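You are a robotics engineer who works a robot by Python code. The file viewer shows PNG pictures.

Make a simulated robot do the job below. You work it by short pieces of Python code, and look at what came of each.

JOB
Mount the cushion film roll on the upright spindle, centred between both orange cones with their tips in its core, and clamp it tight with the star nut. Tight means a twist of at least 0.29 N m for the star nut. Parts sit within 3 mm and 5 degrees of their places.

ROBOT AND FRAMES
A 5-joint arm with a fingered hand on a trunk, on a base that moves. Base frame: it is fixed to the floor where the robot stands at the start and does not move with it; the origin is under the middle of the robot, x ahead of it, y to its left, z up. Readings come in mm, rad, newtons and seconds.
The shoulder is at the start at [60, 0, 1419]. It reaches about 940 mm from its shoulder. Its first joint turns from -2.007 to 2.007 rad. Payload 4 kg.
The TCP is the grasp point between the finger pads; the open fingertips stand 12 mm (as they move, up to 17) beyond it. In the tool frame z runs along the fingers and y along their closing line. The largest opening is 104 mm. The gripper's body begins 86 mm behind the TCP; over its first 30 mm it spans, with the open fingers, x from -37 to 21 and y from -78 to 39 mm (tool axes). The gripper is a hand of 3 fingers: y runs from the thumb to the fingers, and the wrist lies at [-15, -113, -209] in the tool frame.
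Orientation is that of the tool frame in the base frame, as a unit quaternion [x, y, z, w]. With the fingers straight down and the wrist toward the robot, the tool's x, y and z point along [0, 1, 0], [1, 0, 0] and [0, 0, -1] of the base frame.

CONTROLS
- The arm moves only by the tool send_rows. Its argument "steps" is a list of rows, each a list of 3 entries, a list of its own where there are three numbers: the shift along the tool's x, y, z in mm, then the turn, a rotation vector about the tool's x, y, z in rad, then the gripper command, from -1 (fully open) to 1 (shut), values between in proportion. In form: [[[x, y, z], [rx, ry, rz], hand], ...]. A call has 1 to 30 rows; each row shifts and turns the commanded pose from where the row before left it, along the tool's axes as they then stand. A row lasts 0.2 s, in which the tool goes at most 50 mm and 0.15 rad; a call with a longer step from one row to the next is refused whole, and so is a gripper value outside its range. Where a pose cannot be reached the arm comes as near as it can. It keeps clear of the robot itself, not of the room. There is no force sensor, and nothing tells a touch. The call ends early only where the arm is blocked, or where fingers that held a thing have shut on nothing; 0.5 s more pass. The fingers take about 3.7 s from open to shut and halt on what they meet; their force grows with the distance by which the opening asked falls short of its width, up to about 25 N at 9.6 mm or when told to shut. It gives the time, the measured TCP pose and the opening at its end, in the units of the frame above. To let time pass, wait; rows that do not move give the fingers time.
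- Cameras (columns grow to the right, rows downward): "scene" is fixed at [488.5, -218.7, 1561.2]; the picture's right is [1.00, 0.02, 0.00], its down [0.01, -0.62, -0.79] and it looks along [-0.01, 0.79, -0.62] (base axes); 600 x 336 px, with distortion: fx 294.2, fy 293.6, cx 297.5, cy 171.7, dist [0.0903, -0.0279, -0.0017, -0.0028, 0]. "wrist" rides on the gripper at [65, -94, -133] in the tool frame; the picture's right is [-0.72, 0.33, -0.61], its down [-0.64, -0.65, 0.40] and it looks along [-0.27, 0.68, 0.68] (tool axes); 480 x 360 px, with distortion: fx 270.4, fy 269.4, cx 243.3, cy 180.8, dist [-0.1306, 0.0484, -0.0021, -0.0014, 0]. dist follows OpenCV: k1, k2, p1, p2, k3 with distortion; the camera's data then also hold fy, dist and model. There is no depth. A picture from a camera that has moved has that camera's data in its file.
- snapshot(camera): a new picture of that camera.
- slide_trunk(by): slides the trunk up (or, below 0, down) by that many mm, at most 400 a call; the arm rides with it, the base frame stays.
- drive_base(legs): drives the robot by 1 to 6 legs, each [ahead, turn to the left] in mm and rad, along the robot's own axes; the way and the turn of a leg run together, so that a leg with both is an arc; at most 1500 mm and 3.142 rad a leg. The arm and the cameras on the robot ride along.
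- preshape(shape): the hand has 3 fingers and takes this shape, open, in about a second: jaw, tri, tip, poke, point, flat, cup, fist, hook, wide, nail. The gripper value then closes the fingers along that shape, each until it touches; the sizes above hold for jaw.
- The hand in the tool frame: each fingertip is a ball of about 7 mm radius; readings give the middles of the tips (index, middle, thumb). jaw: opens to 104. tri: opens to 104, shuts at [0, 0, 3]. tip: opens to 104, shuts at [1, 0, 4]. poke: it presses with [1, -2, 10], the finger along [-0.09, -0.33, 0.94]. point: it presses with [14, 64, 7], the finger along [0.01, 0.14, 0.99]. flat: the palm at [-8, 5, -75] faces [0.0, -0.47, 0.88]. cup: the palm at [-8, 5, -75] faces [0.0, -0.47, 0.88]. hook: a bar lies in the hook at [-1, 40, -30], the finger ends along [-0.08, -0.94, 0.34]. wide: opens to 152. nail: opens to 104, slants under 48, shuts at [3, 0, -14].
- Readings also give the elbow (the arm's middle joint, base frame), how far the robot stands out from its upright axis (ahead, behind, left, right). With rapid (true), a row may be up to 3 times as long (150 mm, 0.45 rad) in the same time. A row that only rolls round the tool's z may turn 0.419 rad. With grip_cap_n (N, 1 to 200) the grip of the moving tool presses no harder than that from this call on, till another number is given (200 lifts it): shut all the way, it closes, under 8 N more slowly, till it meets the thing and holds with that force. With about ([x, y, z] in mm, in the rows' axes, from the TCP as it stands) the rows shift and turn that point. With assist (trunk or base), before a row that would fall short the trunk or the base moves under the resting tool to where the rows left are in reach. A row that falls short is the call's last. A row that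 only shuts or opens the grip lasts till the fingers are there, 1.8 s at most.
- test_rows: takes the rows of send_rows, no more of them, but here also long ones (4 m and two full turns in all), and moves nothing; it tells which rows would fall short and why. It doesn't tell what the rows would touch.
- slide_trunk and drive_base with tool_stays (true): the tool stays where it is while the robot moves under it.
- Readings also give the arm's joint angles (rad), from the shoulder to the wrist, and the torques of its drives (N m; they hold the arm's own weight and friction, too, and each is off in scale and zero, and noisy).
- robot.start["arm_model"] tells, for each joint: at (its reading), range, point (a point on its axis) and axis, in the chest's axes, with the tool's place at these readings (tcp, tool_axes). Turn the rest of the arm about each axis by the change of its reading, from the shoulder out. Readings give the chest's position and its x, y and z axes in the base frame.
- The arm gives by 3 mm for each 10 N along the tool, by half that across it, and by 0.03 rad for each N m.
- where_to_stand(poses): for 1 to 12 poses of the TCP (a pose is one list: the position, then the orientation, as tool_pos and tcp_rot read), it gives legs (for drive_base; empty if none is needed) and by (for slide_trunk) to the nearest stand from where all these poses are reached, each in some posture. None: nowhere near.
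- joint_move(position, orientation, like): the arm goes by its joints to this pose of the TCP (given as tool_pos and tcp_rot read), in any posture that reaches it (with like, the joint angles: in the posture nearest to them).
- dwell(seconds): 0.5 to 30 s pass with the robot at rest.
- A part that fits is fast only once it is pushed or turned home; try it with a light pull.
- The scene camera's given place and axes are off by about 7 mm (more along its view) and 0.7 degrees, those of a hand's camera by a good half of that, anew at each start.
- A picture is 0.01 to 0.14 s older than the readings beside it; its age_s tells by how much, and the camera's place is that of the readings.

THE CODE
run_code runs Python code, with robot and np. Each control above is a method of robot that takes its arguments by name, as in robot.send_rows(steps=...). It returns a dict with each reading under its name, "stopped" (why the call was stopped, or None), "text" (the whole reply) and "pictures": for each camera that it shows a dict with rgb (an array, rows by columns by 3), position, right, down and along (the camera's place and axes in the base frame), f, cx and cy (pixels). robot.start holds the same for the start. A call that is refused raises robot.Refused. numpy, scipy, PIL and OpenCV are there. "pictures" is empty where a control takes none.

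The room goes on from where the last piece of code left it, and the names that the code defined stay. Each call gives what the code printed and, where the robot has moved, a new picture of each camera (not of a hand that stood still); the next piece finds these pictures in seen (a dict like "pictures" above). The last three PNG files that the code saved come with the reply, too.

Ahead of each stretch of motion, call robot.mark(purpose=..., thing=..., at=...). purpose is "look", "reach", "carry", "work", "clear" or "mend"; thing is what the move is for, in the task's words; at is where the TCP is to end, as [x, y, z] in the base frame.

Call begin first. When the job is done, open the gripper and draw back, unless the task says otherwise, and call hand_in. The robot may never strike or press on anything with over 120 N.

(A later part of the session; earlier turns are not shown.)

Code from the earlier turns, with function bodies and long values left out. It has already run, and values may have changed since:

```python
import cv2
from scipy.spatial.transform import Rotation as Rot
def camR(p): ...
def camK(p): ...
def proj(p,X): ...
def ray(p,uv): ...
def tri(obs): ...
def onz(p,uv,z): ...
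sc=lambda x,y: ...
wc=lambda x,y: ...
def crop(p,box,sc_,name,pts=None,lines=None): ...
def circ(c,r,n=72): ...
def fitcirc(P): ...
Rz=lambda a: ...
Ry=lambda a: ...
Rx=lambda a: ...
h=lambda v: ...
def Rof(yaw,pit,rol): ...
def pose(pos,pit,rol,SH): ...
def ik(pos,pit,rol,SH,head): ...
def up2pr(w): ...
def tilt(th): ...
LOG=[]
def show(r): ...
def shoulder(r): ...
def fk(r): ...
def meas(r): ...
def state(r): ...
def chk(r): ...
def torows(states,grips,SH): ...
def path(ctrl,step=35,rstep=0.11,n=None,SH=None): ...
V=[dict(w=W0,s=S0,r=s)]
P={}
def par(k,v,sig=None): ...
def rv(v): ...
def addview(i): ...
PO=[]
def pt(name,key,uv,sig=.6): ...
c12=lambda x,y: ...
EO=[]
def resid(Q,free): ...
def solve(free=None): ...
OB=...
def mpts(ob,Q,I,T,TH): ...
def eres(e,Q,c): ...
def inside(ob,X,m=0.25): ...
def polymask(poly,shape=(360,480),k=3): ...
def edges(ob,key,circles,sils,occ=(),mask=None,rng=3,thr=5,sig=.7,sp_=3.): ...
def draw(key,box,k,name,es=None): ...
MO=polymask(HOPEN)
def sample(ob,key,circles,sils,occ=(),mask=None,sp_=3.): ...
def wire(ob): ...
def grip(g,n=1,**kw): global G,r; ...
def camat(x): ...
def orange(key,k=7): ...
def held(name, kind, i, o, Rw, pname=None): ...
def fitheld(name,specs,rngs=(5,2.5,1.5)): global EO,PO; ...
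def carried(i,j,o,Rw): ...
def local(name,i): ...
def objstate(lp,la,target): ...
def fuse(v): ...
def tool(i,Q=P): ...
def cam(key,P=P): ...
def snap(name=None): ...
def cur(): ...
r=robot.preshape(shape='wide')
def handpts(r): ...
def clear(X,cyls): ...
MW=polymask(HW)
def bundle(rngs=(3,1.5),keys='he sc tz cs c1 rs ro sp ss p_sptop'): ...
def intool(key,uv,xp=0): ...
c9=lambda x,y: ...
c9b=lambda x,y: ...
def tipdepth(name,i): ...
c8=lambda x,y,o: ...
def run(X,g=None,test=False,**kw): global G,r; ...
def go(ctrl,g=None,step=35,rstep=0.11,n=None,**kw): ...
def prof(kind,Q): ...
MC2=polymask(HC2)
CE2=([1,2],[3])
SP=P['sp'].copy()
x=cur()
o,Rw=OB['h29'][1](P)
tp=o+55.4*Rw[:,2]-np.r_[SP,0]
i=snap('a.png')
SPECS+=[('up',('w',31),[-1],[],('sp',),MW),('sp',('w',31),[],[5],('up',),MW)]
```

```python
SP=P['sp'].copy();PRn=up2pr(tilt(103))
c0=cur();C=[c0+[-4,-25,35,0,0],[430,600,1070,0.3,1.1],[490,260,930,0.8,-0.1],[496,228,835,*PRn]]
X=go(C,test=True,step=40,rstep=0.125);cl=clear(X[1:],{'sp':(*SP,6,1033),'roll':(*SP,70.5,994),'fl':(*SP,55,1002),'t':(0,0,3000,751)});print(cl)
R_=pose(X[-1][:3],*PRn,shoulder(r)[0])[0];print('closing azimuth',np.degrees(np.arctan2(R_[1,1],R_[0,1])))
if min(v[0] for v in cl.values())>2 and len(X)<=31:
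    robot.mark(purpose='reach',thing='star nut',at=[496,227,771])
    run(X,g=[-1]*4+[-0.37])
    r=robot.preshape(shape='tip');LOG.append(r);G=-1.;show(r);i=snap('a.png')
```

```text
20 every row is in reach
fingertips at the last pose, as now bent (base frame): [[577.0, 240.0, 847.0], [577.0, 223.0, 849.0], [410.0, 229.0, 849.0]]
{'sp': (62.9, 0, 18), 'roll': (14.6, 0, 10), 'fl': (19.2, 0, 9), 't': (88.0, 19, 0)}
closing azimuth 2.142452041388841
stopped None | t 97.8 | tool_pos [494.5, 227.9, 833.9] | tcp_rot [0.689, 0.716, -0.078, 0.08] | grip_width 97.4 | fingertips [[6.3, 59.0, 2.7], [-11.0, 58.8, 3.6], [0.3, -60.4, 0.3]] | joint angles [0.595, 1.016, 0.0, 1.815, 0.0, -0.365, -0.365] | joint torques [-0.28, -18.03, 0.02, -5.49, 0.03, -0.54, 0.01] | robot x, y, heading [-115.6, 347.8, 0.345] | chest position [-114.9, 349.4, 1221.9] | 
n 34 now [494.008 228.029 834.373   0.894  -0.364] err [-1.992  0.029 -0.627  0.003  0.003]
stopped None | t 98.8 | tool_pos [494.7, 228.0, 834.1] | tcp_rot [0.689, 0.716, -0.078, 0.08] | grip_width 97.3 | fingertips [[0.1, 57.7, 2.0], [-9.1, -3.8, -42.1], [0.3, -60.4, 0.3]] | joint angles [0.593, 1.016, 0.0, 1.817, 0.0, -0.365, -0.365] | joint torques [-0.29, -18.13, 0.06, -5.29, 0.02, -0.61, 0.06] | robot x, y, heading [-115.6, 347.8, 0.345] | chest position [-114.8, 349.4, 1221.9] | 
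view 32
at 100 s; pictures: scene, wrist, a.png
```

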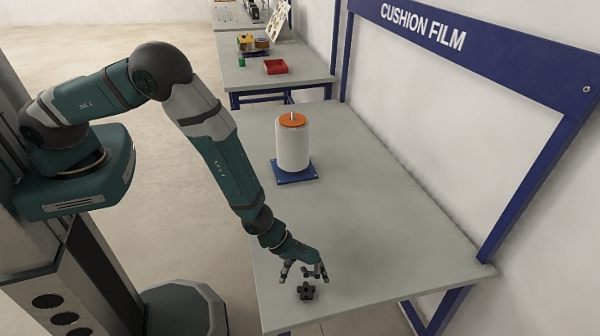

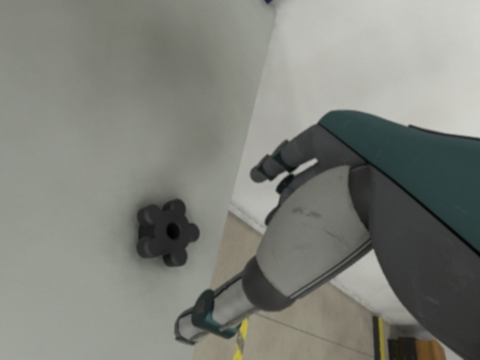

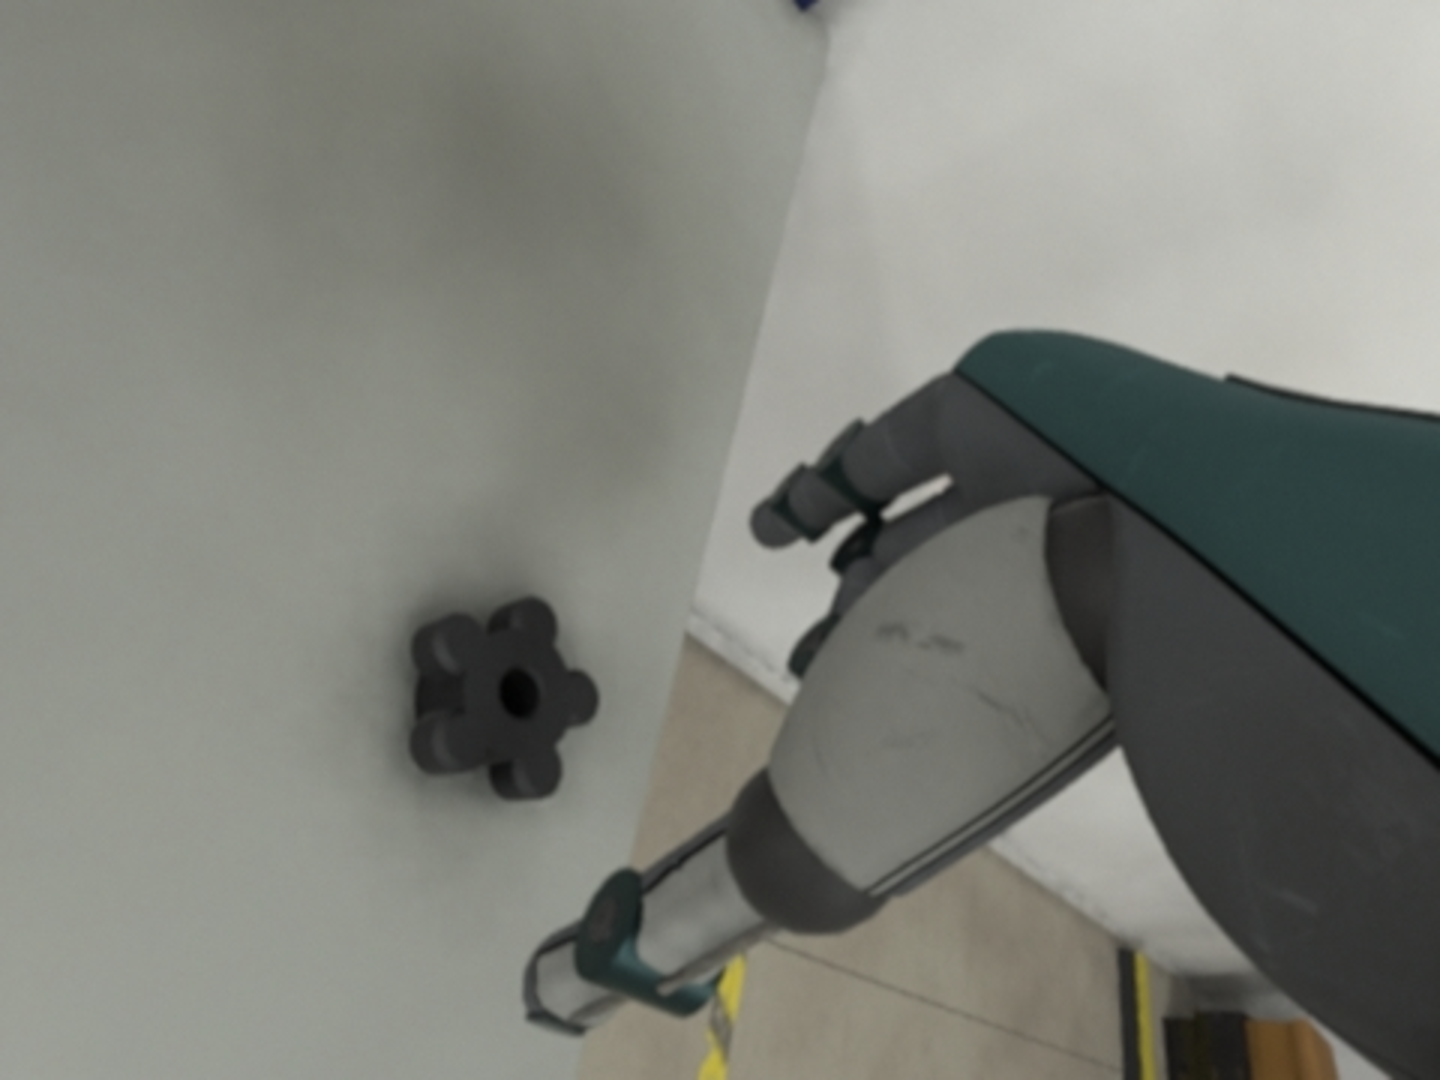

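```python
par('ns',[19,24,20,7.5,11,6.5],[3,3,3,2,4,1]);par('nu',[496,235.3,np.radians(92)])
OB['nu']=('nut',lambda Q:(np.r_[Q['nu'][:2],Q['tz']],Rz(Q['nu'][2])))
def ncyl(Q):
    a=Q['ns'];t=np.arange(5)*2*np.pi/5
    return np.array([[a[2]*np.cos(u),a[2]*np.sin(u),a[3],a[4],a[1]] for u in t]+[[0,0,a[0],0,a[1]],[0,0,a[5],0,a[1]]])
_mpts=mpts;_sample2=sample
def mpts(ob,Q,I,T,TH):
    if OB[ob][0]!='nut': return _mpts(ob,Q,I,T,TH)
    o,R=OB[ob][1](Q);c=ncyl(Q)[I];return o+np.c_[c[:,0]+c[:,2]*np.cos(TH),c[:,1]+c[:,2]*np.sin(TH),c[:,3]*(1-T)+c[:,4]*T]@R.T
def nutpolys(ob,c,Q=P):
    th=np.linspace(0,2*np.pi,48,endpoint=False)
    return [cv2.convexHull(proj(c,mpts(ob,Q,np.full(96,k),np.repeat([0.,1.],48),np.tile(th,2))).astype(np.float32)) for k in range(6)]
def sample(ob,key,circles,sils,occ=(),mask=None,sp_=3.):
    if OB[ob][0]!='nut': return _sample2(ob,key,circles,sils,occ,mask,sp_)
    c=cam(key);o,R=OB[ob][1](P);cl=(c['position']-o)@R;ppm=c['f']/np.linalg.norm(cl);cy=ncyl(P);I=[];T=[];TH=[];K=[];sp_=2
    for k in range(7 if circles else 6):
        n=max(6,int(2*np.pi*cy[k,2]*ppm/sp_))
        for t in ((0,1) if k<6 else (1,)): I+=[k]*n;T+=[t]*n;TH+=list(np.arange(n)*2*np.pi/n);K+=[0]*n
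        if k<6:
            d=cl[:2]-cy[k,:2];n=max(1,int((cy[k,4]-cy[k,3])*ppm*np.hypot(*d)/np.linalg.norm(cl)/sp_))
            for sg in (1,-1): I+=[k]*n;T+=list((np.arange(n)+.5)/n);TH+=[np.arctan2(d[1],d[0])+sg*np.arccos(cy[k,2]/np.hypot(*d))]*n;K+=[1]*n
    I,T,TH,K=map(np.array,(I,T,TH,K));T=T.astype(float);uv=proj(c,mpts(ob,P,I,T,TH));t=proj(c,mpts(ob,P,I,T+.001*K,TH+.001*(1-K)))-uv
    n=np.c_[t[:,1],-t[:,0]];n/=np.linalg.norm(n,axis=1)[:,None];H,W=c['rgb'].shape[:2];pl=nutpolys(ob,c)
    ok=np.array([k==6 or max(cv2.pointPolygonTest(q,(float(u[0]),float(u[1])),True) for q in pl)<.15 for u,k in zip(uv,I)])
    ok&=(uv[:,0]>3)&(uv[:,0]<W-4)&(uv[:,1]>3)&(uv[:,1]<H-4)
    if mask is not None: ok&=mask[np.clip(uv[:,1].round().astype(int),0,H-1),np.clip(uv[:,0].round().astype(int),0,W-1)]==0
    return dict(ob=ob,key=key,I=I[ok],T=T[ok],TH=TH[ok],uv0=uv[ok],n=n[ok])
_wire=wire
def wire(ob):
    if OB[ob][0]!='nut': return _wire(ob)
    th=np.linspace(0,2*np.pi,40);return [mpts(ob,P,np.full(40,k),np.full(40,t),th) for k,t in [(k,1.) for k in range(7)]+[(5,0.)]]
addview(32);NS=[('nu',('w',32),[1],[]),('nu',('w',0),[],[]),('nu',('w',1),[],[]),('nu',('s',0),[],[])]
e0,p0=EO[:],PO[:];PO[:]=[]
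for rng in (4,2.5,1.5): EO[:]=[edges(*a,rng=rng) for a in NS];res=solve(['ns','nu'])
PO[:]=p0;SPECS+=NS;bundle((1.5,),'he v32 tz sp ns nu');print(np.degrees(P['nu'][2]))
draw(('w',32),(125,185,215,280),11,'a.png');draw(('w',0),(180,240,225,285),16,'b.png')
```

```text
292.41687226916946 2931
he [ 1.042  3.279  3.225 -0.003 -0.008 -0.005] [0.384 0.441 0.747 0.001 0.001 0.001]
v32 [-0.568 -0.159 -0.427 -0.     0.    -0.   ] [0.402 0.356 0.442 0.001 0.001 0.001]
tz [751.149] [0.454]
sp [441.994 819.951] [0.853 0.52 ]
ns [17.856 21.138 20.012  7.586  9.907  6.258] [0.221 0.404 0.18  0.144 0.437 0.191]
nu [498.075 235.822   1.627] [0.754 0.411 0.005]
93.23489565512553
at 100 s; pictures: a.png, b.png
```

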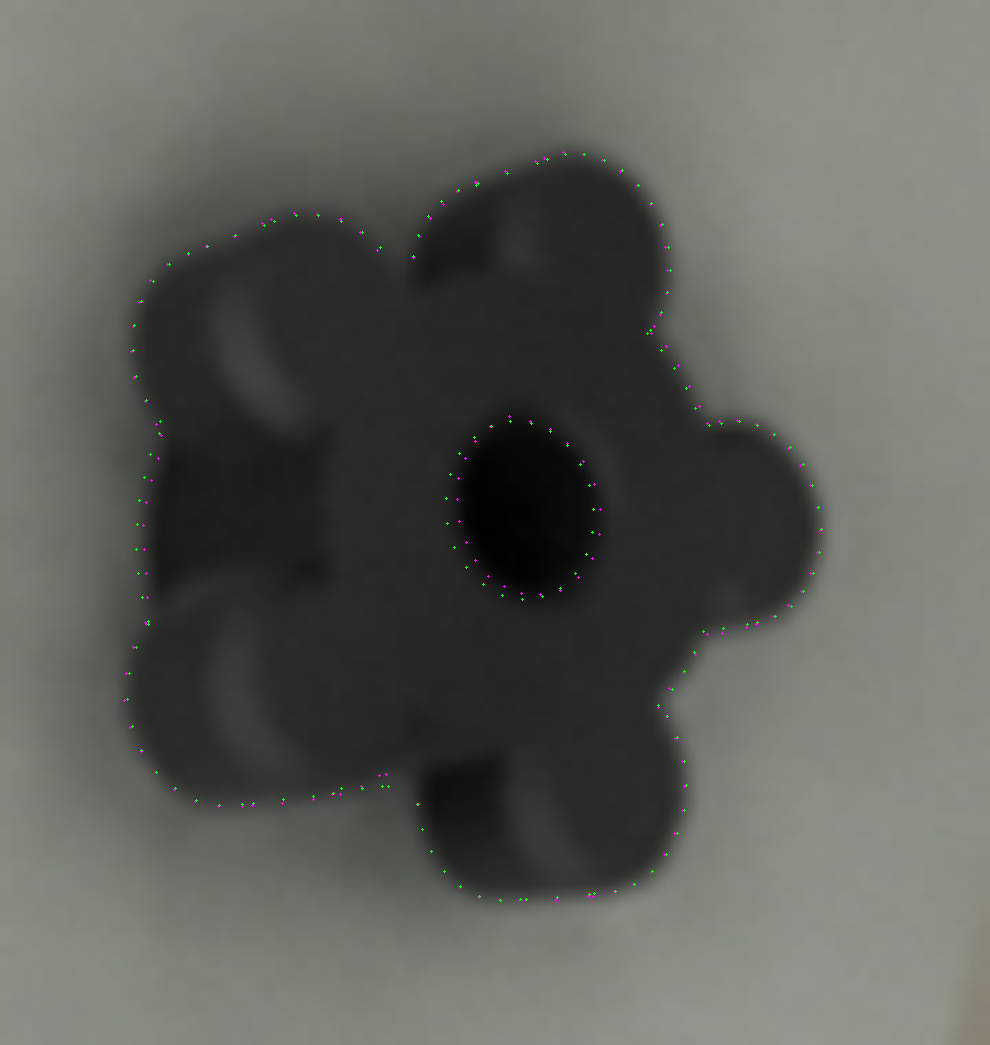

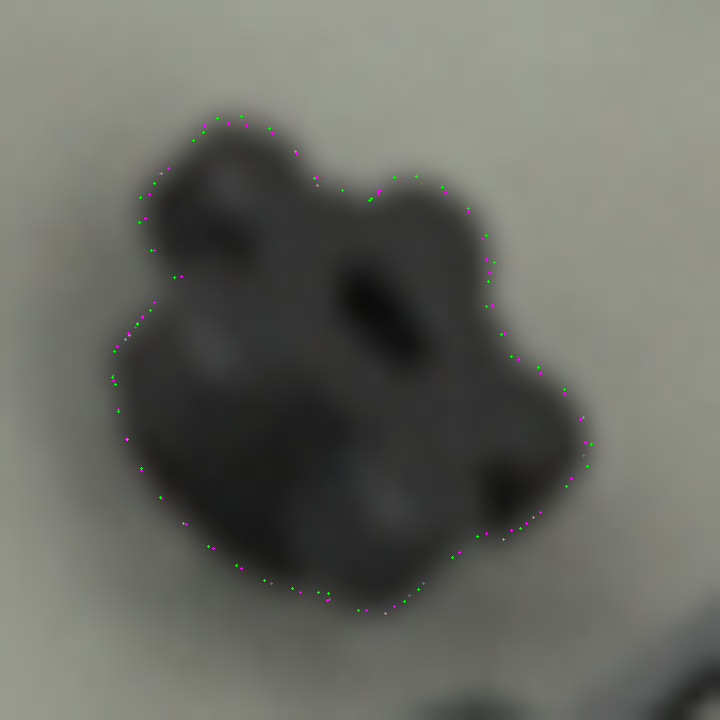

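```python
a=P['nu'][2]+np.pi;tg=np.r_[P['nu'][:2]+7.7*np.array([np.cos(a),np.sin(a)]),P['tz'][0]+15.8]
xg=objstate(np.array([.5,-.3,3.3]),tilt(103.8),tg);print(xg)
go([xg+[0,0,35,0,0],xg],g=-0.05,n=9);i=snap();addview(i)
p,R=tool(i);print(p+np.array(r['fingertips'])@R.T-np.r_[P['nu'][:2],P['tz']])
crop(cam(('w',i)),(160,160,320,320),6,'a.png',lines=wire('nu'),pts=p+np.array(r['fingertips'])@R.T);
```

```text
[498.792 228.452 770.273   0.888  -0.388]
stopped None | t 103.7 | tool_pos [499.1, 227.1, 770.1] | tcp_rot [0.683, 0.721, -0.081, 0.088] | grip_width 53.4 | fingertips [[0.5, 32.9, 3.7], [-8.3, -3.4, -46.5], [1.3, -34.5, 3.3]] | joint angles [0.592, 1.192, 0.0, 1.695, 0.0, -0.433, -0.386] | joint torques [-0.29, -18.36, 0.12, -4.83, 0.05, -0.7, 0.09] | robot x, y, heading [-115.6, 347.8, 0.345] | chest position [-114.9, 349.4, 1221.9] | 
n 36 now [498.783 227.406 771.149   0.884  -0.385] err [-0.009 -1.046  0.876 -0.004  0.002]
view 33
[[ 33.642  -6.755  16.59 ]
 [ -2.981  -5.333  67.304]
 [-33.706  -9.56   16.535]]
at 104 s; pictures: scene, wrist, a.png
```

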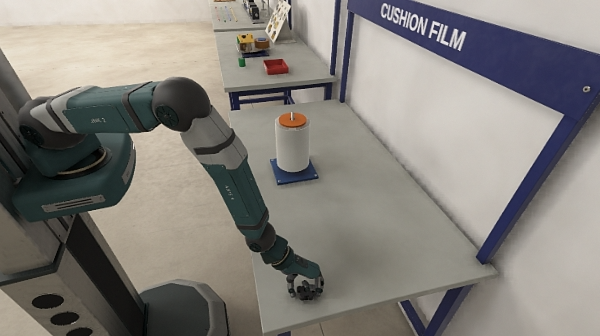

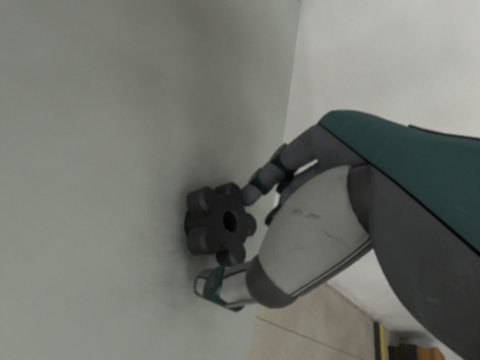

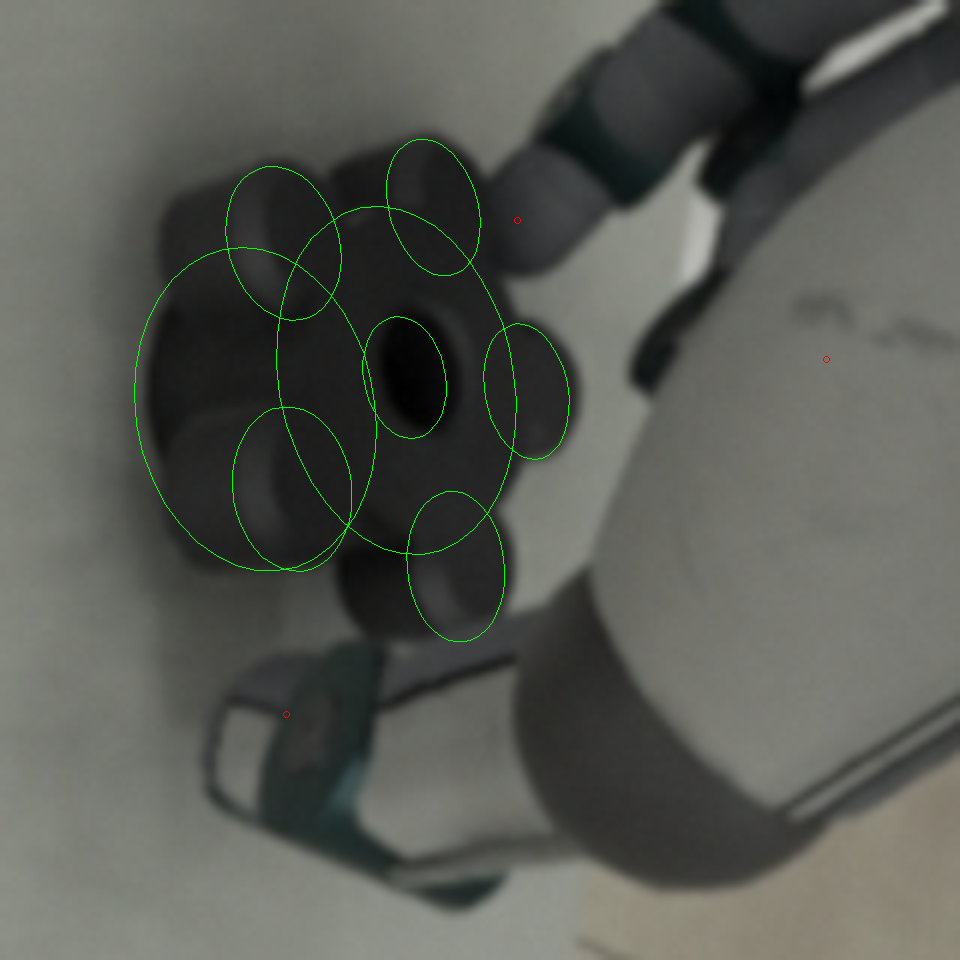

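```python
HT=[(1440,395),(1230,360),(1060,315),(985,318),(940,360),(830,410),(760,480),(712,560),(730,625),(770,625),(790,660),(770,750),(735,778),(670,795),(660,785),(610,790),(570,830),(575,890),(700,955),(820,940),(925,900),(1095,755),(1130,860),(1240,990),(1380,1080),(1440,1080)]
MT=polymask(HT);SPECS+=[('nu',('w',33),[],[],(),MT)];SPECS=[('nu',('w',32),[],[]) if a[:2]==('nu',('w',32)) else a for a in SPECS]
grip(1,grip_cap_n=9);i=snap()
if r['grip_width']>25:
    robot.mark(purpose='carry',thing='star nut',at=[448,816,1040])
    go([cur()+[0,0,50,0,0]],step=12);i=snap()
bundle((3,1.5),'he v33 tz sp ns nu')
held('h35','nut',i,*carried(33,i,*OB['nu'][1](P)))
crop(cam(('w',i)),(160,160,320,320),6,'a.png',lines=wire('h35'));
```

```text
stopped None | t 105.4 | tool_pos [499.3, 227.4, 770.2] | tcp_rot [0.683, 0.721, -0.081, 0.088] | grip_width 29.8 | fingertips [[0.4, 19.6, 3.8], [-9.0, -2.8, -51.2], [-0.6, -23.4, 2.9]] | joint angles [0.592, 1.192, 0.0, 1.695, 0.0, -0.433, -0.386] | joint torques [-0.26, -18.99, -0.14, -4.45, 0.03, -0.54, 0.04] | robot x, y, heading [-115.6, 347.8, 0.345] | chest position [-114.8, 349.4, 1221.9] | 
state [499.3   227.4   770.2     0.885  -0.384] fk diff [ 0.893 -0.466 -2.523] [ 0.002  0.001 -0.   ]
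view 34
stopped None | t 107.3 | tool_pos [498.4, 227.2, 821.6] | tcp_rot [0.683, 0.721, -0.081, 0.088] | grip_width 27.4 | fingertips [[-0.1, 18.8, 3.8], [-8.8, -4.2, -56.0], [-0.6, -23.4, 2.9]] | joint angles [0.593, 1.058, 0.0, 1.785, 0.0, -0.387, -0.386] | joint torques [-0.08, -18.39, -0.07, -5.22, 0.06, -0.56, 0.06] | robot x, y, heading [-115.6, 347.8, 0.345] | chest position [-114.8, 349.4, 1221.9] | 
n 38 now [497.982 227.337 821.552   0.885  -0.385] err [-0.997 -0.517  0.152  0.001  0.   ]
view 35
377.75335492634946 3078
297.53631011206556 3032
he [ 0.855  3.123  3.603 -0.003 -0.008 -0.005] [0.369 0.432 0.721 0.001 0.001 0.001]
v33 [-0.344  0.083 -0.822  0.     0.     0.   ] [0.344 0.305 0.356 0.001 0.001 0.001]
tz [751.203] [0.452]
sp [442.388 820.204] [0.832 0.507]
ns [17.913 20.845 20.1    7.586  9.519  6.5  ] [0.185 0.286 0.132 0.1   0.279 1.   ]
nu [498.676 235.932   1.627] [0.695 0.385 0.003]
at 107 s; pictures: scene, wrist, a.png
```

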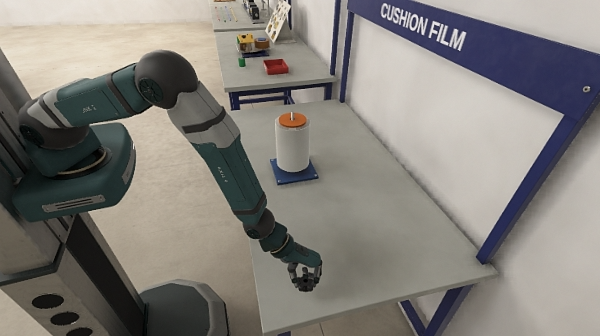

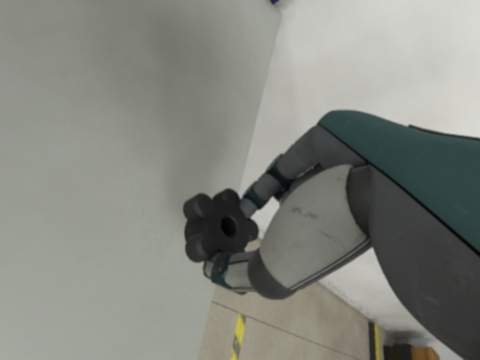

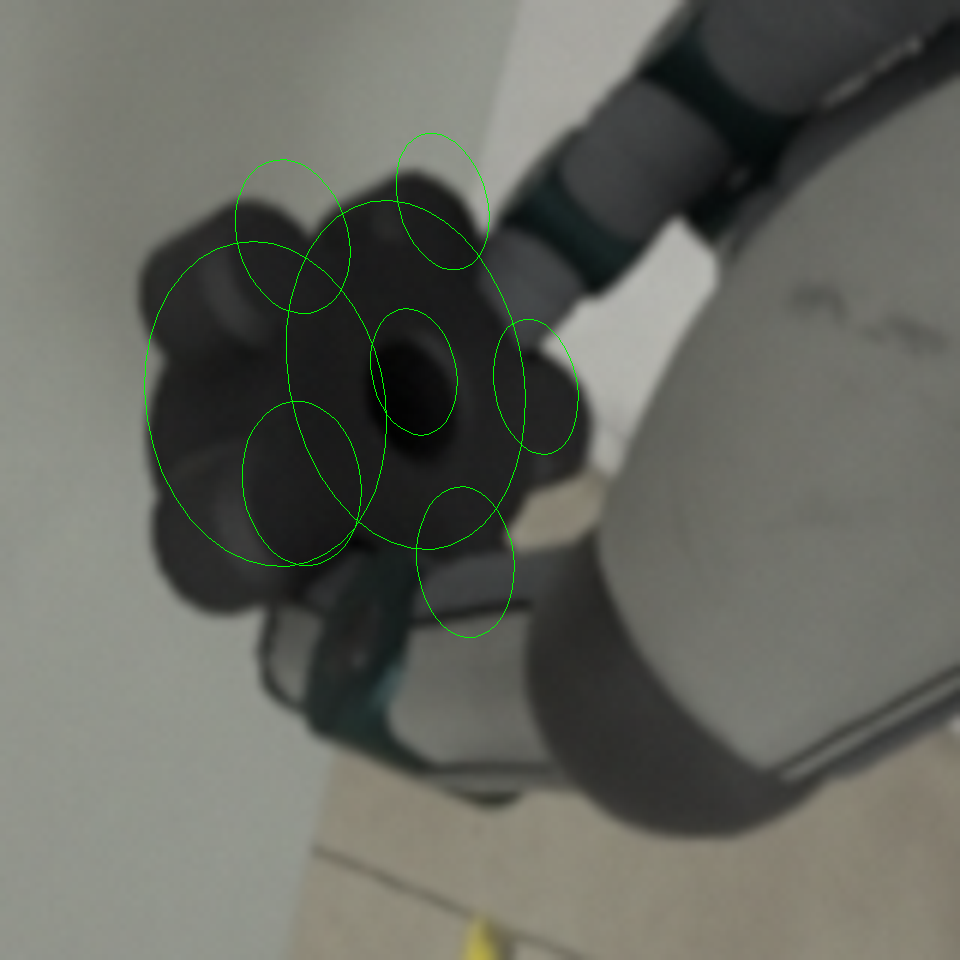

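```python
def heldn(name,i,o,Rw):
    p,R=tool(i);Rl=R.T@Rw;par(name,np.r_[R.T@(o+15*Rw[:,2]-p),0,0,0],[10,10,10,.3,.3,.3])
    def f(Q):
        p,R=tool(i,Q);x=Q[name];Rn=R@Rl@rv(x[3:]);return p+R@x[:3]-15*Rn[:,2],Rn
    OB[name]=('nut',f)
def m6(poly,o=(160,160),k=6): return polymask([(o[0]+x/k,o[1]+y/k) for x,y in poly],k=1)
MN=m6([(470,220),(640,0),(960,0),(960,960),(240,800),(245,600),(300,560),(490,530),(600,520),(640,380),(570,330),(560,355),(500,340)])
heldn('h35',35,*carried(33,35,*OB['nu'][1](P)));P['h35']+=[0,-2,0,0,0,.15]
es=fitheld('h35',[(('w',35),[],[],(),MN)],rngs=(6,4,3,2,1.5))
heldn('h34',34,*carried(35,34,*OB['h35'][1](P)));fitheld('h34',[(('w',34),[],[],(),MN)],rngs=(6,4,3,2,1.5))
def bright(c,g=.55):
    c=dict(c);c['rgb']=(255*(c['rgb']/255.)**g).astype(np.uint8);return c
crop(bright(cam(('w',35))),(170,170,290,290),8,'a.png',lines=wire('h35'));crop(bright(cam(('w',34))),(170,170,290,290),8,'b.png',lines=wire('h34'))
o,Rw=OB['h35'][1](P);p,R=tool(35);L=(p+np.array(r['fingertips'])@R.T-o)@Rw;print(L,np.hypot(L[:,0],L[:,1]),np.degrees(np.arctan2(L[:,1],L[:,0])))
```

```text
h35 cost 5.5 103 [ 6.56  -1.604  4.579  0.021  0.163 -0.029] [0.156 0.321 0.474 0.011 0.01  0.006] world [495.864 230.    800.651] [0.014 0.162 0.987]
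h34 cost 3.6 96 [ 6.853 -1.319  2.673 -0.01  -0.13   0.014] [0.149 0.353 0.494 0.01  0.009 0.006] world [497.234 233.289 752.175] [0.008 0.034 0.999]
[[ -6.049 -20.526  16.833]
 [-10.692   3.942  76.503]
 [ -7.57   21.659  16.658]] [21.399 11.396 22.944] [-106.421  159.763  109.266]
at 107 s; pictures: a.png, b.png
```

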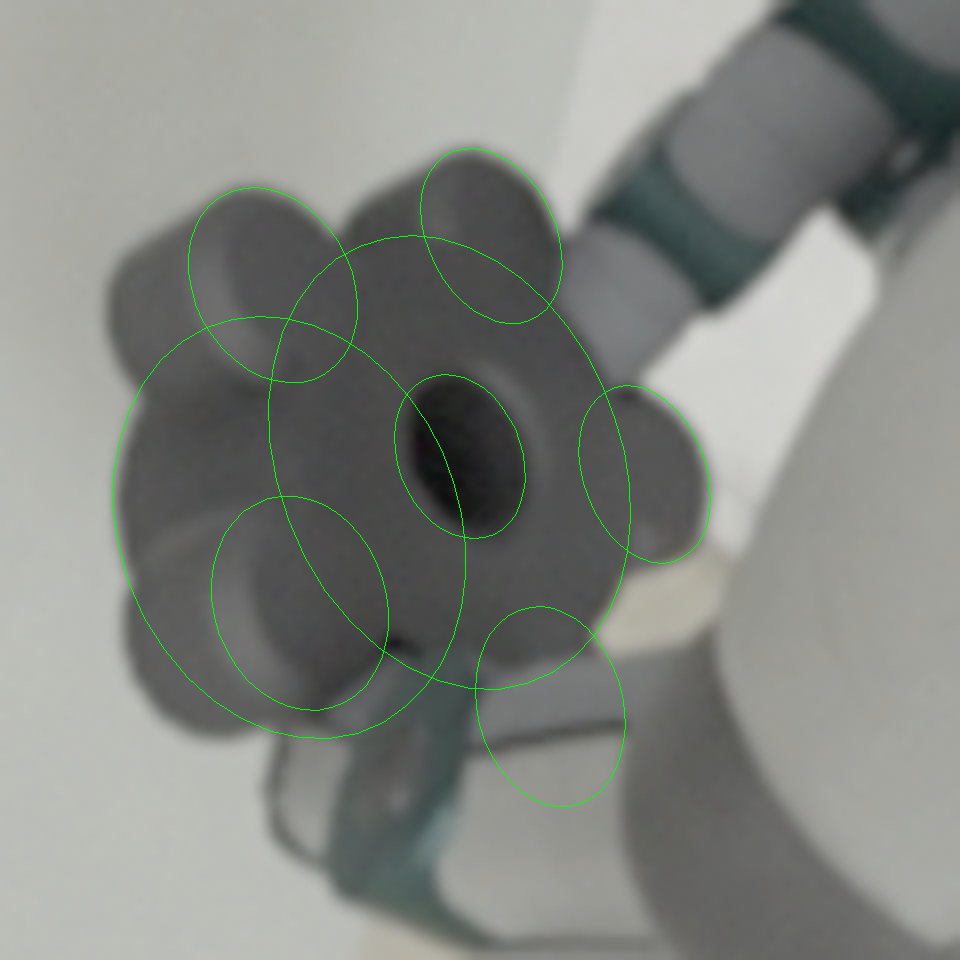

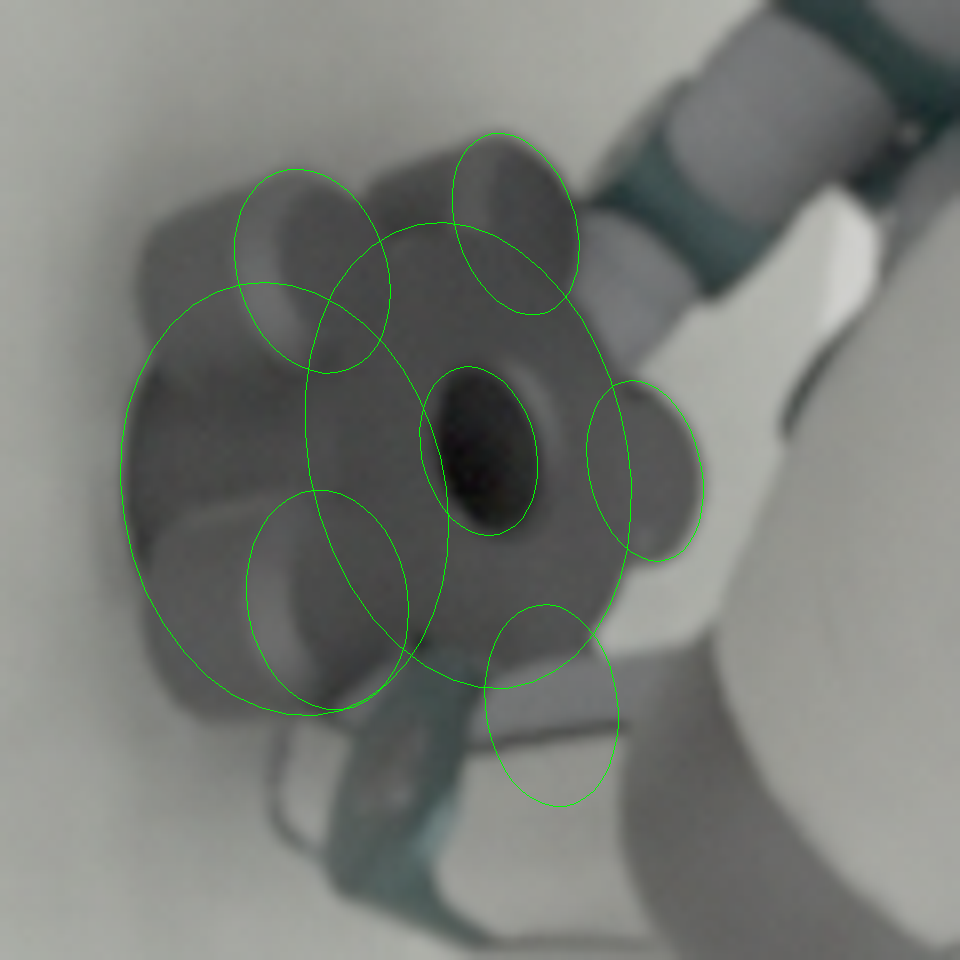

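```python
lp,la=local('h35',35);x=objstate(lp,la,[SP[0]+8,SP[1]-45,1052]);print(x,la)
go([[490,380,1030,x[3],x[4]],x],step=34);i=snap()
heldn('h36',i,*carried(35,i,*OB['h35'][1](P)))
crop(bright(cam(('w',i))),(90,130,330,350),5,'a.png',lines=wire('h36')+wire('sp')[-1:]+wire('up')[:1]);
```

```text
[ 454.623  770.96  1072.118    0.895   -0.125] [-0.078  0.026 -0.997]
stopped None | t 111.9 | tool_pos [453.9, 771.9, 1069.6] | tcp_rot [0.399, 0.916, -0.007, 0.038] | grip_width 27.3 | fingertips [[-0.1, 18.8, 3.8], [-8.8, -4.2, -56.0], [-0.6, -23.4, 2.9]] | joint angles [-0.309, 0.644, 0.0, 1.6, 0.0, 0.23, -0.124] | joint torques [-0.5, -18.42, -0.02, -8.45, 0.03, -0.72, 0.08] | robot x, y, heading [-115.6, 347.8, 0.345] | chest position [-114.7, 349.8, 1221.9] | 
n 39 now [ 453.687  772.196 1070.306    0.903   -0.123] err [-0.936  1.236 -1.812  0.009  0.002]
view 36
at 112 s; pictures: scene, wrist, a.png
```

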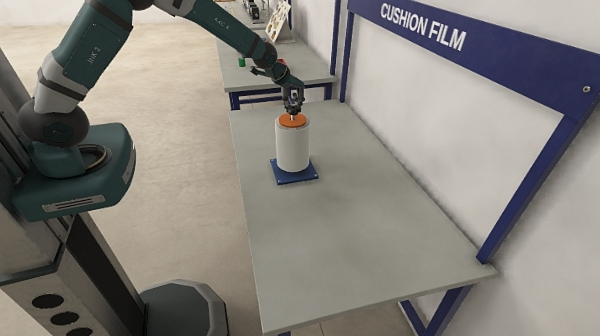

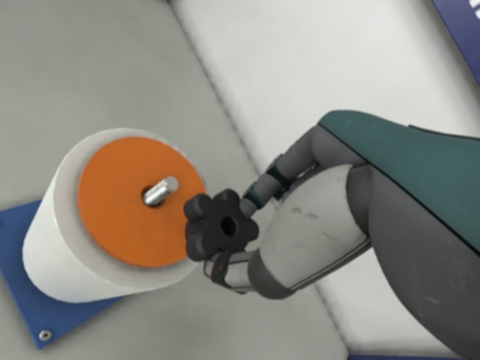

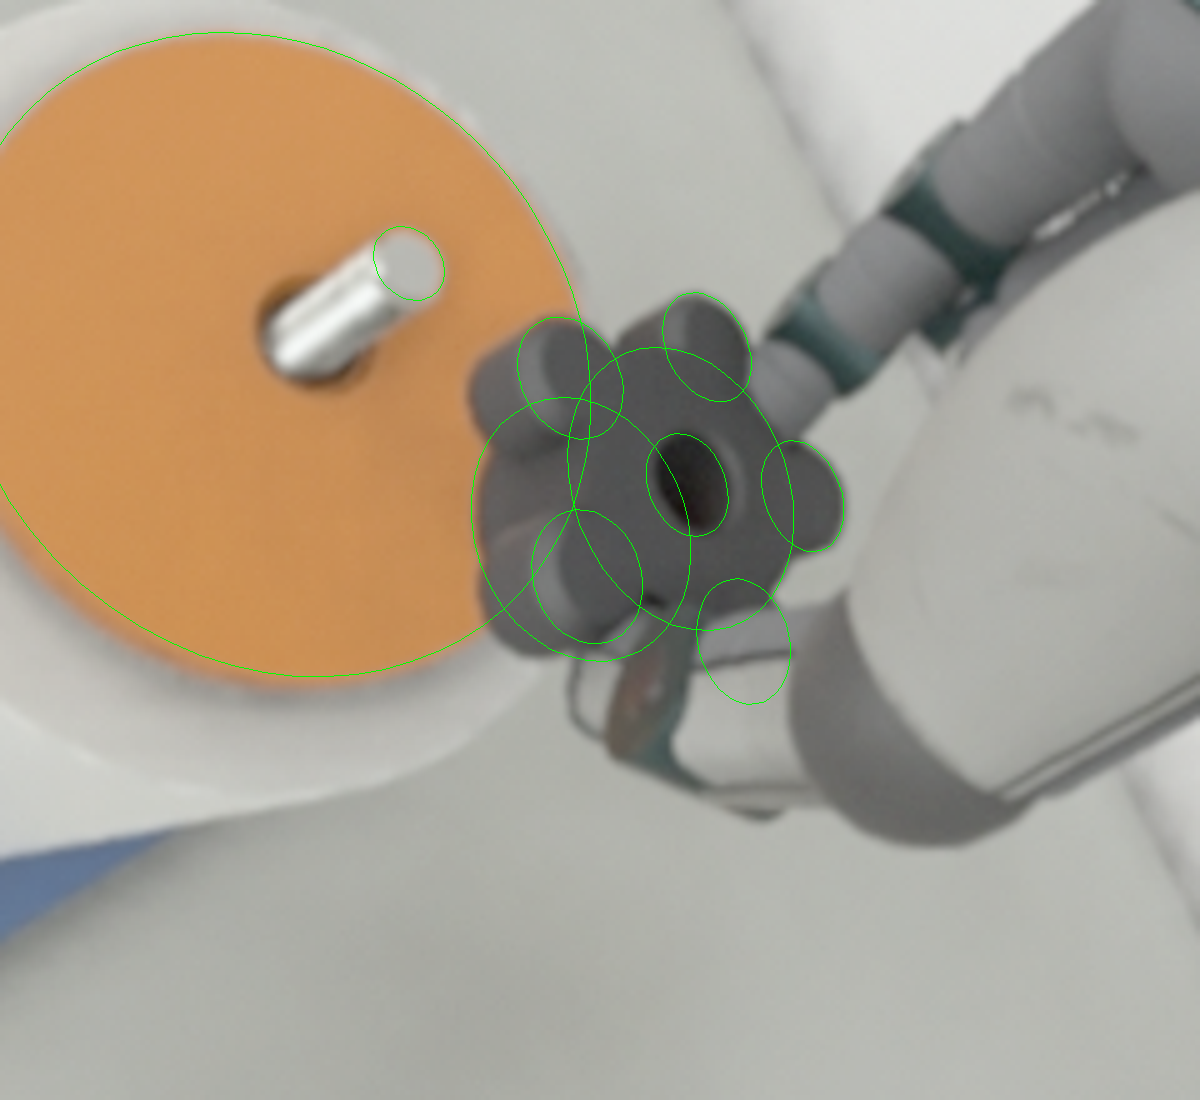

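```python
def dark(key,k=7,t=75):
    im=V[key[1]][key[0]]['rgb'];return cv2.dilate((im.max(2)<t).astype(np.uint8),np.ones((k,k),np.uint8))
addview(36);md=dark(('w',36));md[:,:182]=0
SPECS+=[('up',('w',36),[-1,2],[],('sp',),md),('sp',('w',36),[],[5],('up',),md)];pt('p_boltFL',('w',36),(45,335),1)
bundle((2,1.5),'he v36 tz sp ss upz ns');SP=P['sp'].copy()
es=fitheld('h36',[(('w',36),[],[],(),MN)],rngs=(3,2,1.5))
held('hr36','roll',36,np.r_[SP,792],np.eye(3));e2=fitheld('hr36',[(('w',36),[1,2],[1],('up',),md|orange(('w',36),5))],rngs=(3,2,1.5))
draw(('w',36),(10,110,290,320),4,'b.png',es+e2+EO)
lp,la=local('h36',36);x=objstate(lp,la,[*SP,1038.5]);dv=P['v36'][:3];print(x,dv)
go([x+[0,-6,8,0,0],x],step=12);i=snap();addview(i)
heldn('h37',i,*carried(36,i,*OB['h36'][1](P)));es=fitheld('h37',[(('w',i),[],[],(),MN)],rngs=(3,2,1.5))
crop(bright(cam(('w',i))),(100,140,310,330),6,'a.png',lines=wire('h37')+wire('sp')[-1:]+wire('up')[:1]);
```

```text
328.75050784979874 3185
304.3138427190381 3167
he [ 0.895  2.979  3.746 -0.003 -0.008 -0.005] [0.301 0.329 0.555 0.001 0.001 0.001]
v36 [ 0.248  0.299 -0.13  -0.     0.    -0.   ] [0.351 0.345 0.437 0.001 0.001 0.001]
tz [751.125] [0.403]
sp [442.416 820.068] [0.598 0.365]
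ss [ 30.071  31.334   7.881 240.985   5.838 281.596  10.   ] [ 0.187  0.61   0.035 10.     0.074  0.735  3.   ]
upz [1002.027] [0.467]
ns [17.928 20.862 20.111  7.582  9.543  6.5  ] [0.183 0.285 0.132 0.1   0.277 1.   ]
h36 cost 4.3 100 [ 6.285 -0.716  5.259  0.005  0.022 -0.011] [0.158 0.331 0.485 0.011 0.01  0.006] world [ 449.329  775.919 1049.239] [-0.003  0.025  1.   ]
hr36 cost 4.6 165 [ 63.676  18.937 276.44    0.002  -0.   ] [0.158 0.154 0.294 0.001 0.001] world [442.256 819.77  789.863] [-0.    -0.002  1.   ]
[ 446.99   816.178 1059.122    0.891   -0.089] [ 0.248  0.299 -0.13 ]
stopped None | t 113.6 | tool_pos [447.9, 816.4, 1059.1] | tcp_rot [0.387, 0.922, 0.006, 0.033] | grip_width 27.3 | fingertips [[-0.1, 18.8, 3.8], [-8.8, -4.2, -56.0], [-0.6, -23.4, 2.9]] | joint angles [-0.365, 0.717, 0.0, 1.51, 0.0, 0.23, -0.089] | joint torques [-0.22, -18.17, -0.14, -9.08, 0.06, -0.6, 0.06] | robot x, y, heading [-115.6, 347.8, 0.345] | chest position [-114.9, 349.5, 1221.9] | 
n 40 now [ 447.811  816.75  1059.892    0.886   -0.089] err [ 0.821  0.571  0.77  -0.004  0.   ]
view 37
h37 cost 4.7 102 [ 6.28  -0.749  5.328  0.004  0.01  -0.002] [0.158 0.333 0.484 0.011 0.01  0.006] world [ 443.421  820.559 1039.149] [-0.007  0.007  1.   ]
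at 114 s; pictures: scene, wrist, b.png, a.png
```

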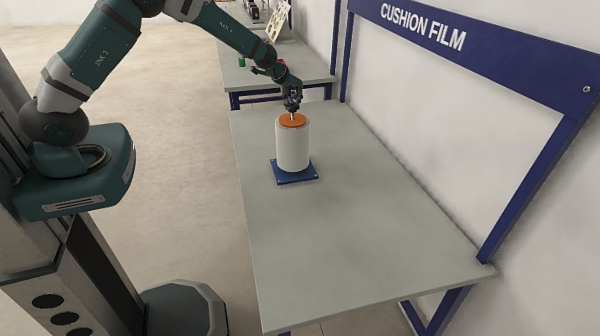

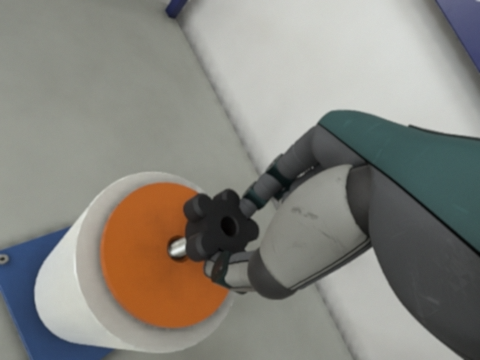

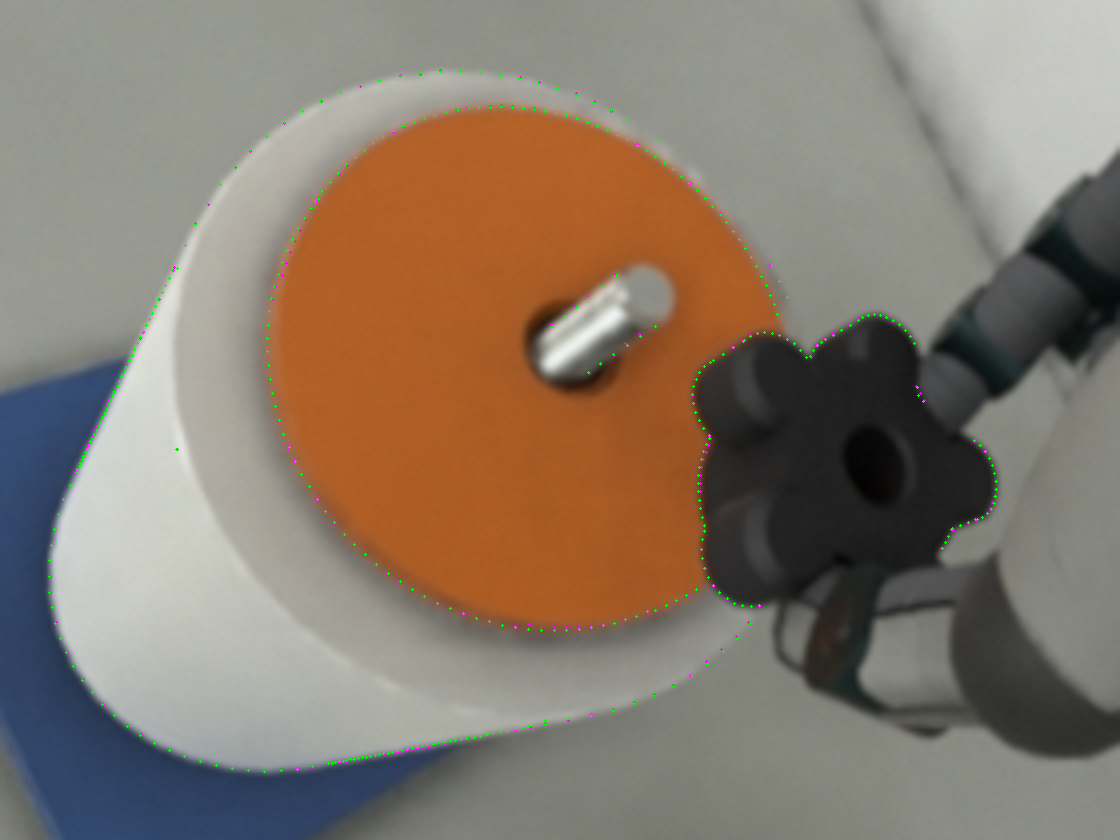

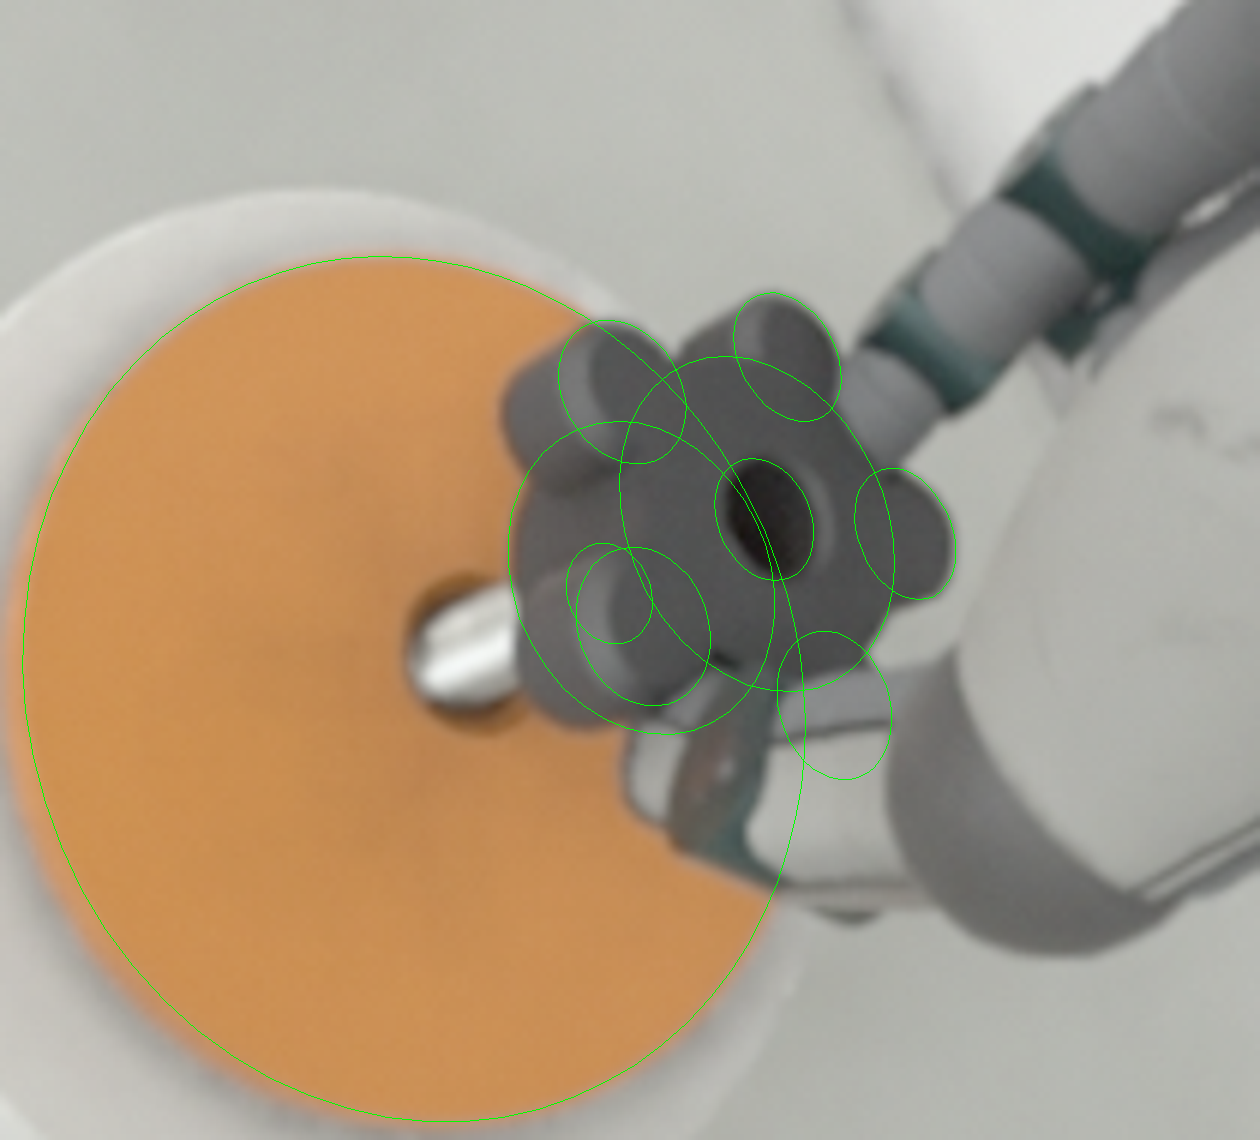

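```python
par('rolz',789.9);OB['rm']=('roll',lambda Q:(np.r_[Q['sp'],Q['rolz']],np.eye(3)))
HB=polymask([(1440,395),(1230,360),(1060,315),(985,318),(940,360),(830,410),(760,480),(712,560),(730,740),(610,740),(570,830),(575,890),(700,955),(820,940),(925,900),(1095,755),(1130,860),(1240,990),(1380,1080),(1440,1080)])
def localize(i,mask=None):
    mask=HB if mask is None else mask
    if f'v{i}' not in P: addview(i)
    e0,p0=EO[:],PO[:];PO[:]=[];k=('w',i);m=mask|dark(k)
    for rng in (3,1.5):
        EO[:]=[edges('up',k,[-1,2],[],('sp',),m,rng=rng)];solve([f'v{i}'])
    EO[:]=e0;PO[:]=p0;print('loc',P[f'v{i}'])
def cur():
    if V[-1]['r'] is r: p,R=tool(len(V)-1)
    else:
        p,R=meas(r);pf,Rf=fk(r);p=.6*p+.4*pf;R=Rot.from_matrix([R,Rf]).mean().as_matrix()
    return np.r_[p,up2pr(R[2])]
localize(37);o,Rw=OB['h37'][1](P);print('nut',o-np.r_[SP,0])
def nutstep(d,n):
    j=len(V)-1;go([cur()+np.r_[d,0,0]],n=n);i=snap();localize(i)
    heldn(f'h{i}',i,*carried(j,i,*OB[f'h{j}'][1](P)));fitheld(f'h{i}',[(('w',i),[],[],(),MN)],rngs=(4,2,1.5));o,Rw=OB[f'h{i}'][1](P);print('nut',o-np.r_[SP,0]);return i,o,Rw
i,o,Rw=nutstep(np.r_[SP,1028.5]-o,5)
crop(bright(cam(('w',i))),(100,140,310,330),6,'a.png',lines=wire(f'h{i}')+wire('up')[:1]);
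```

```text
loc [ 0.256  0.171 -0.751 -0.     0.    -0.   ]
nut [   1.26     0.659 1038.398]
stopped None | t 115.0 | tool_pos [447.3, 816.3, 1051.1] | tcp_rot [0.387, 0.921, 0.007, 0.033] | grip_width 29.0 | fingertips [[0.1, 20.0, 4.2], [-8.8, -4.2, -56.0], [-0.4, -23.1, 2.9]] | joint angles [-0.365, 0.728, 0.0, 1.524, 0.0, 0.206, -0.089] | joint torques [-0.33, -18.04, 0.23, -8.25, 0.03, -0.39, 0.02] | robot x, y, heading [-115.5, 347.8, 0.345] | chest position [-114.6, 349.7, 1221.8] | 
n 41 now [ 446.829  816.136 1050.872    0.886   -0.088] err [-0.056 -0.156  1.678 -0.001  0.   ]
view 38
loc [ 0.031 -0.606 -1.4   -0.001  0.     0.   ]
h38 cost 4.5 99 [ 6.199 -0.126  5.17  -0.026  0.007  0.02 ] [0.158 0.324 0.47  0.012 0.01  0.006] world [ 443.376  820.249 1029.035] [-0.031 -0.005  1.   ]
nut [   0.961    0.181 1029.035]
at 115 s; pictures: scene, wrist, a.png
```

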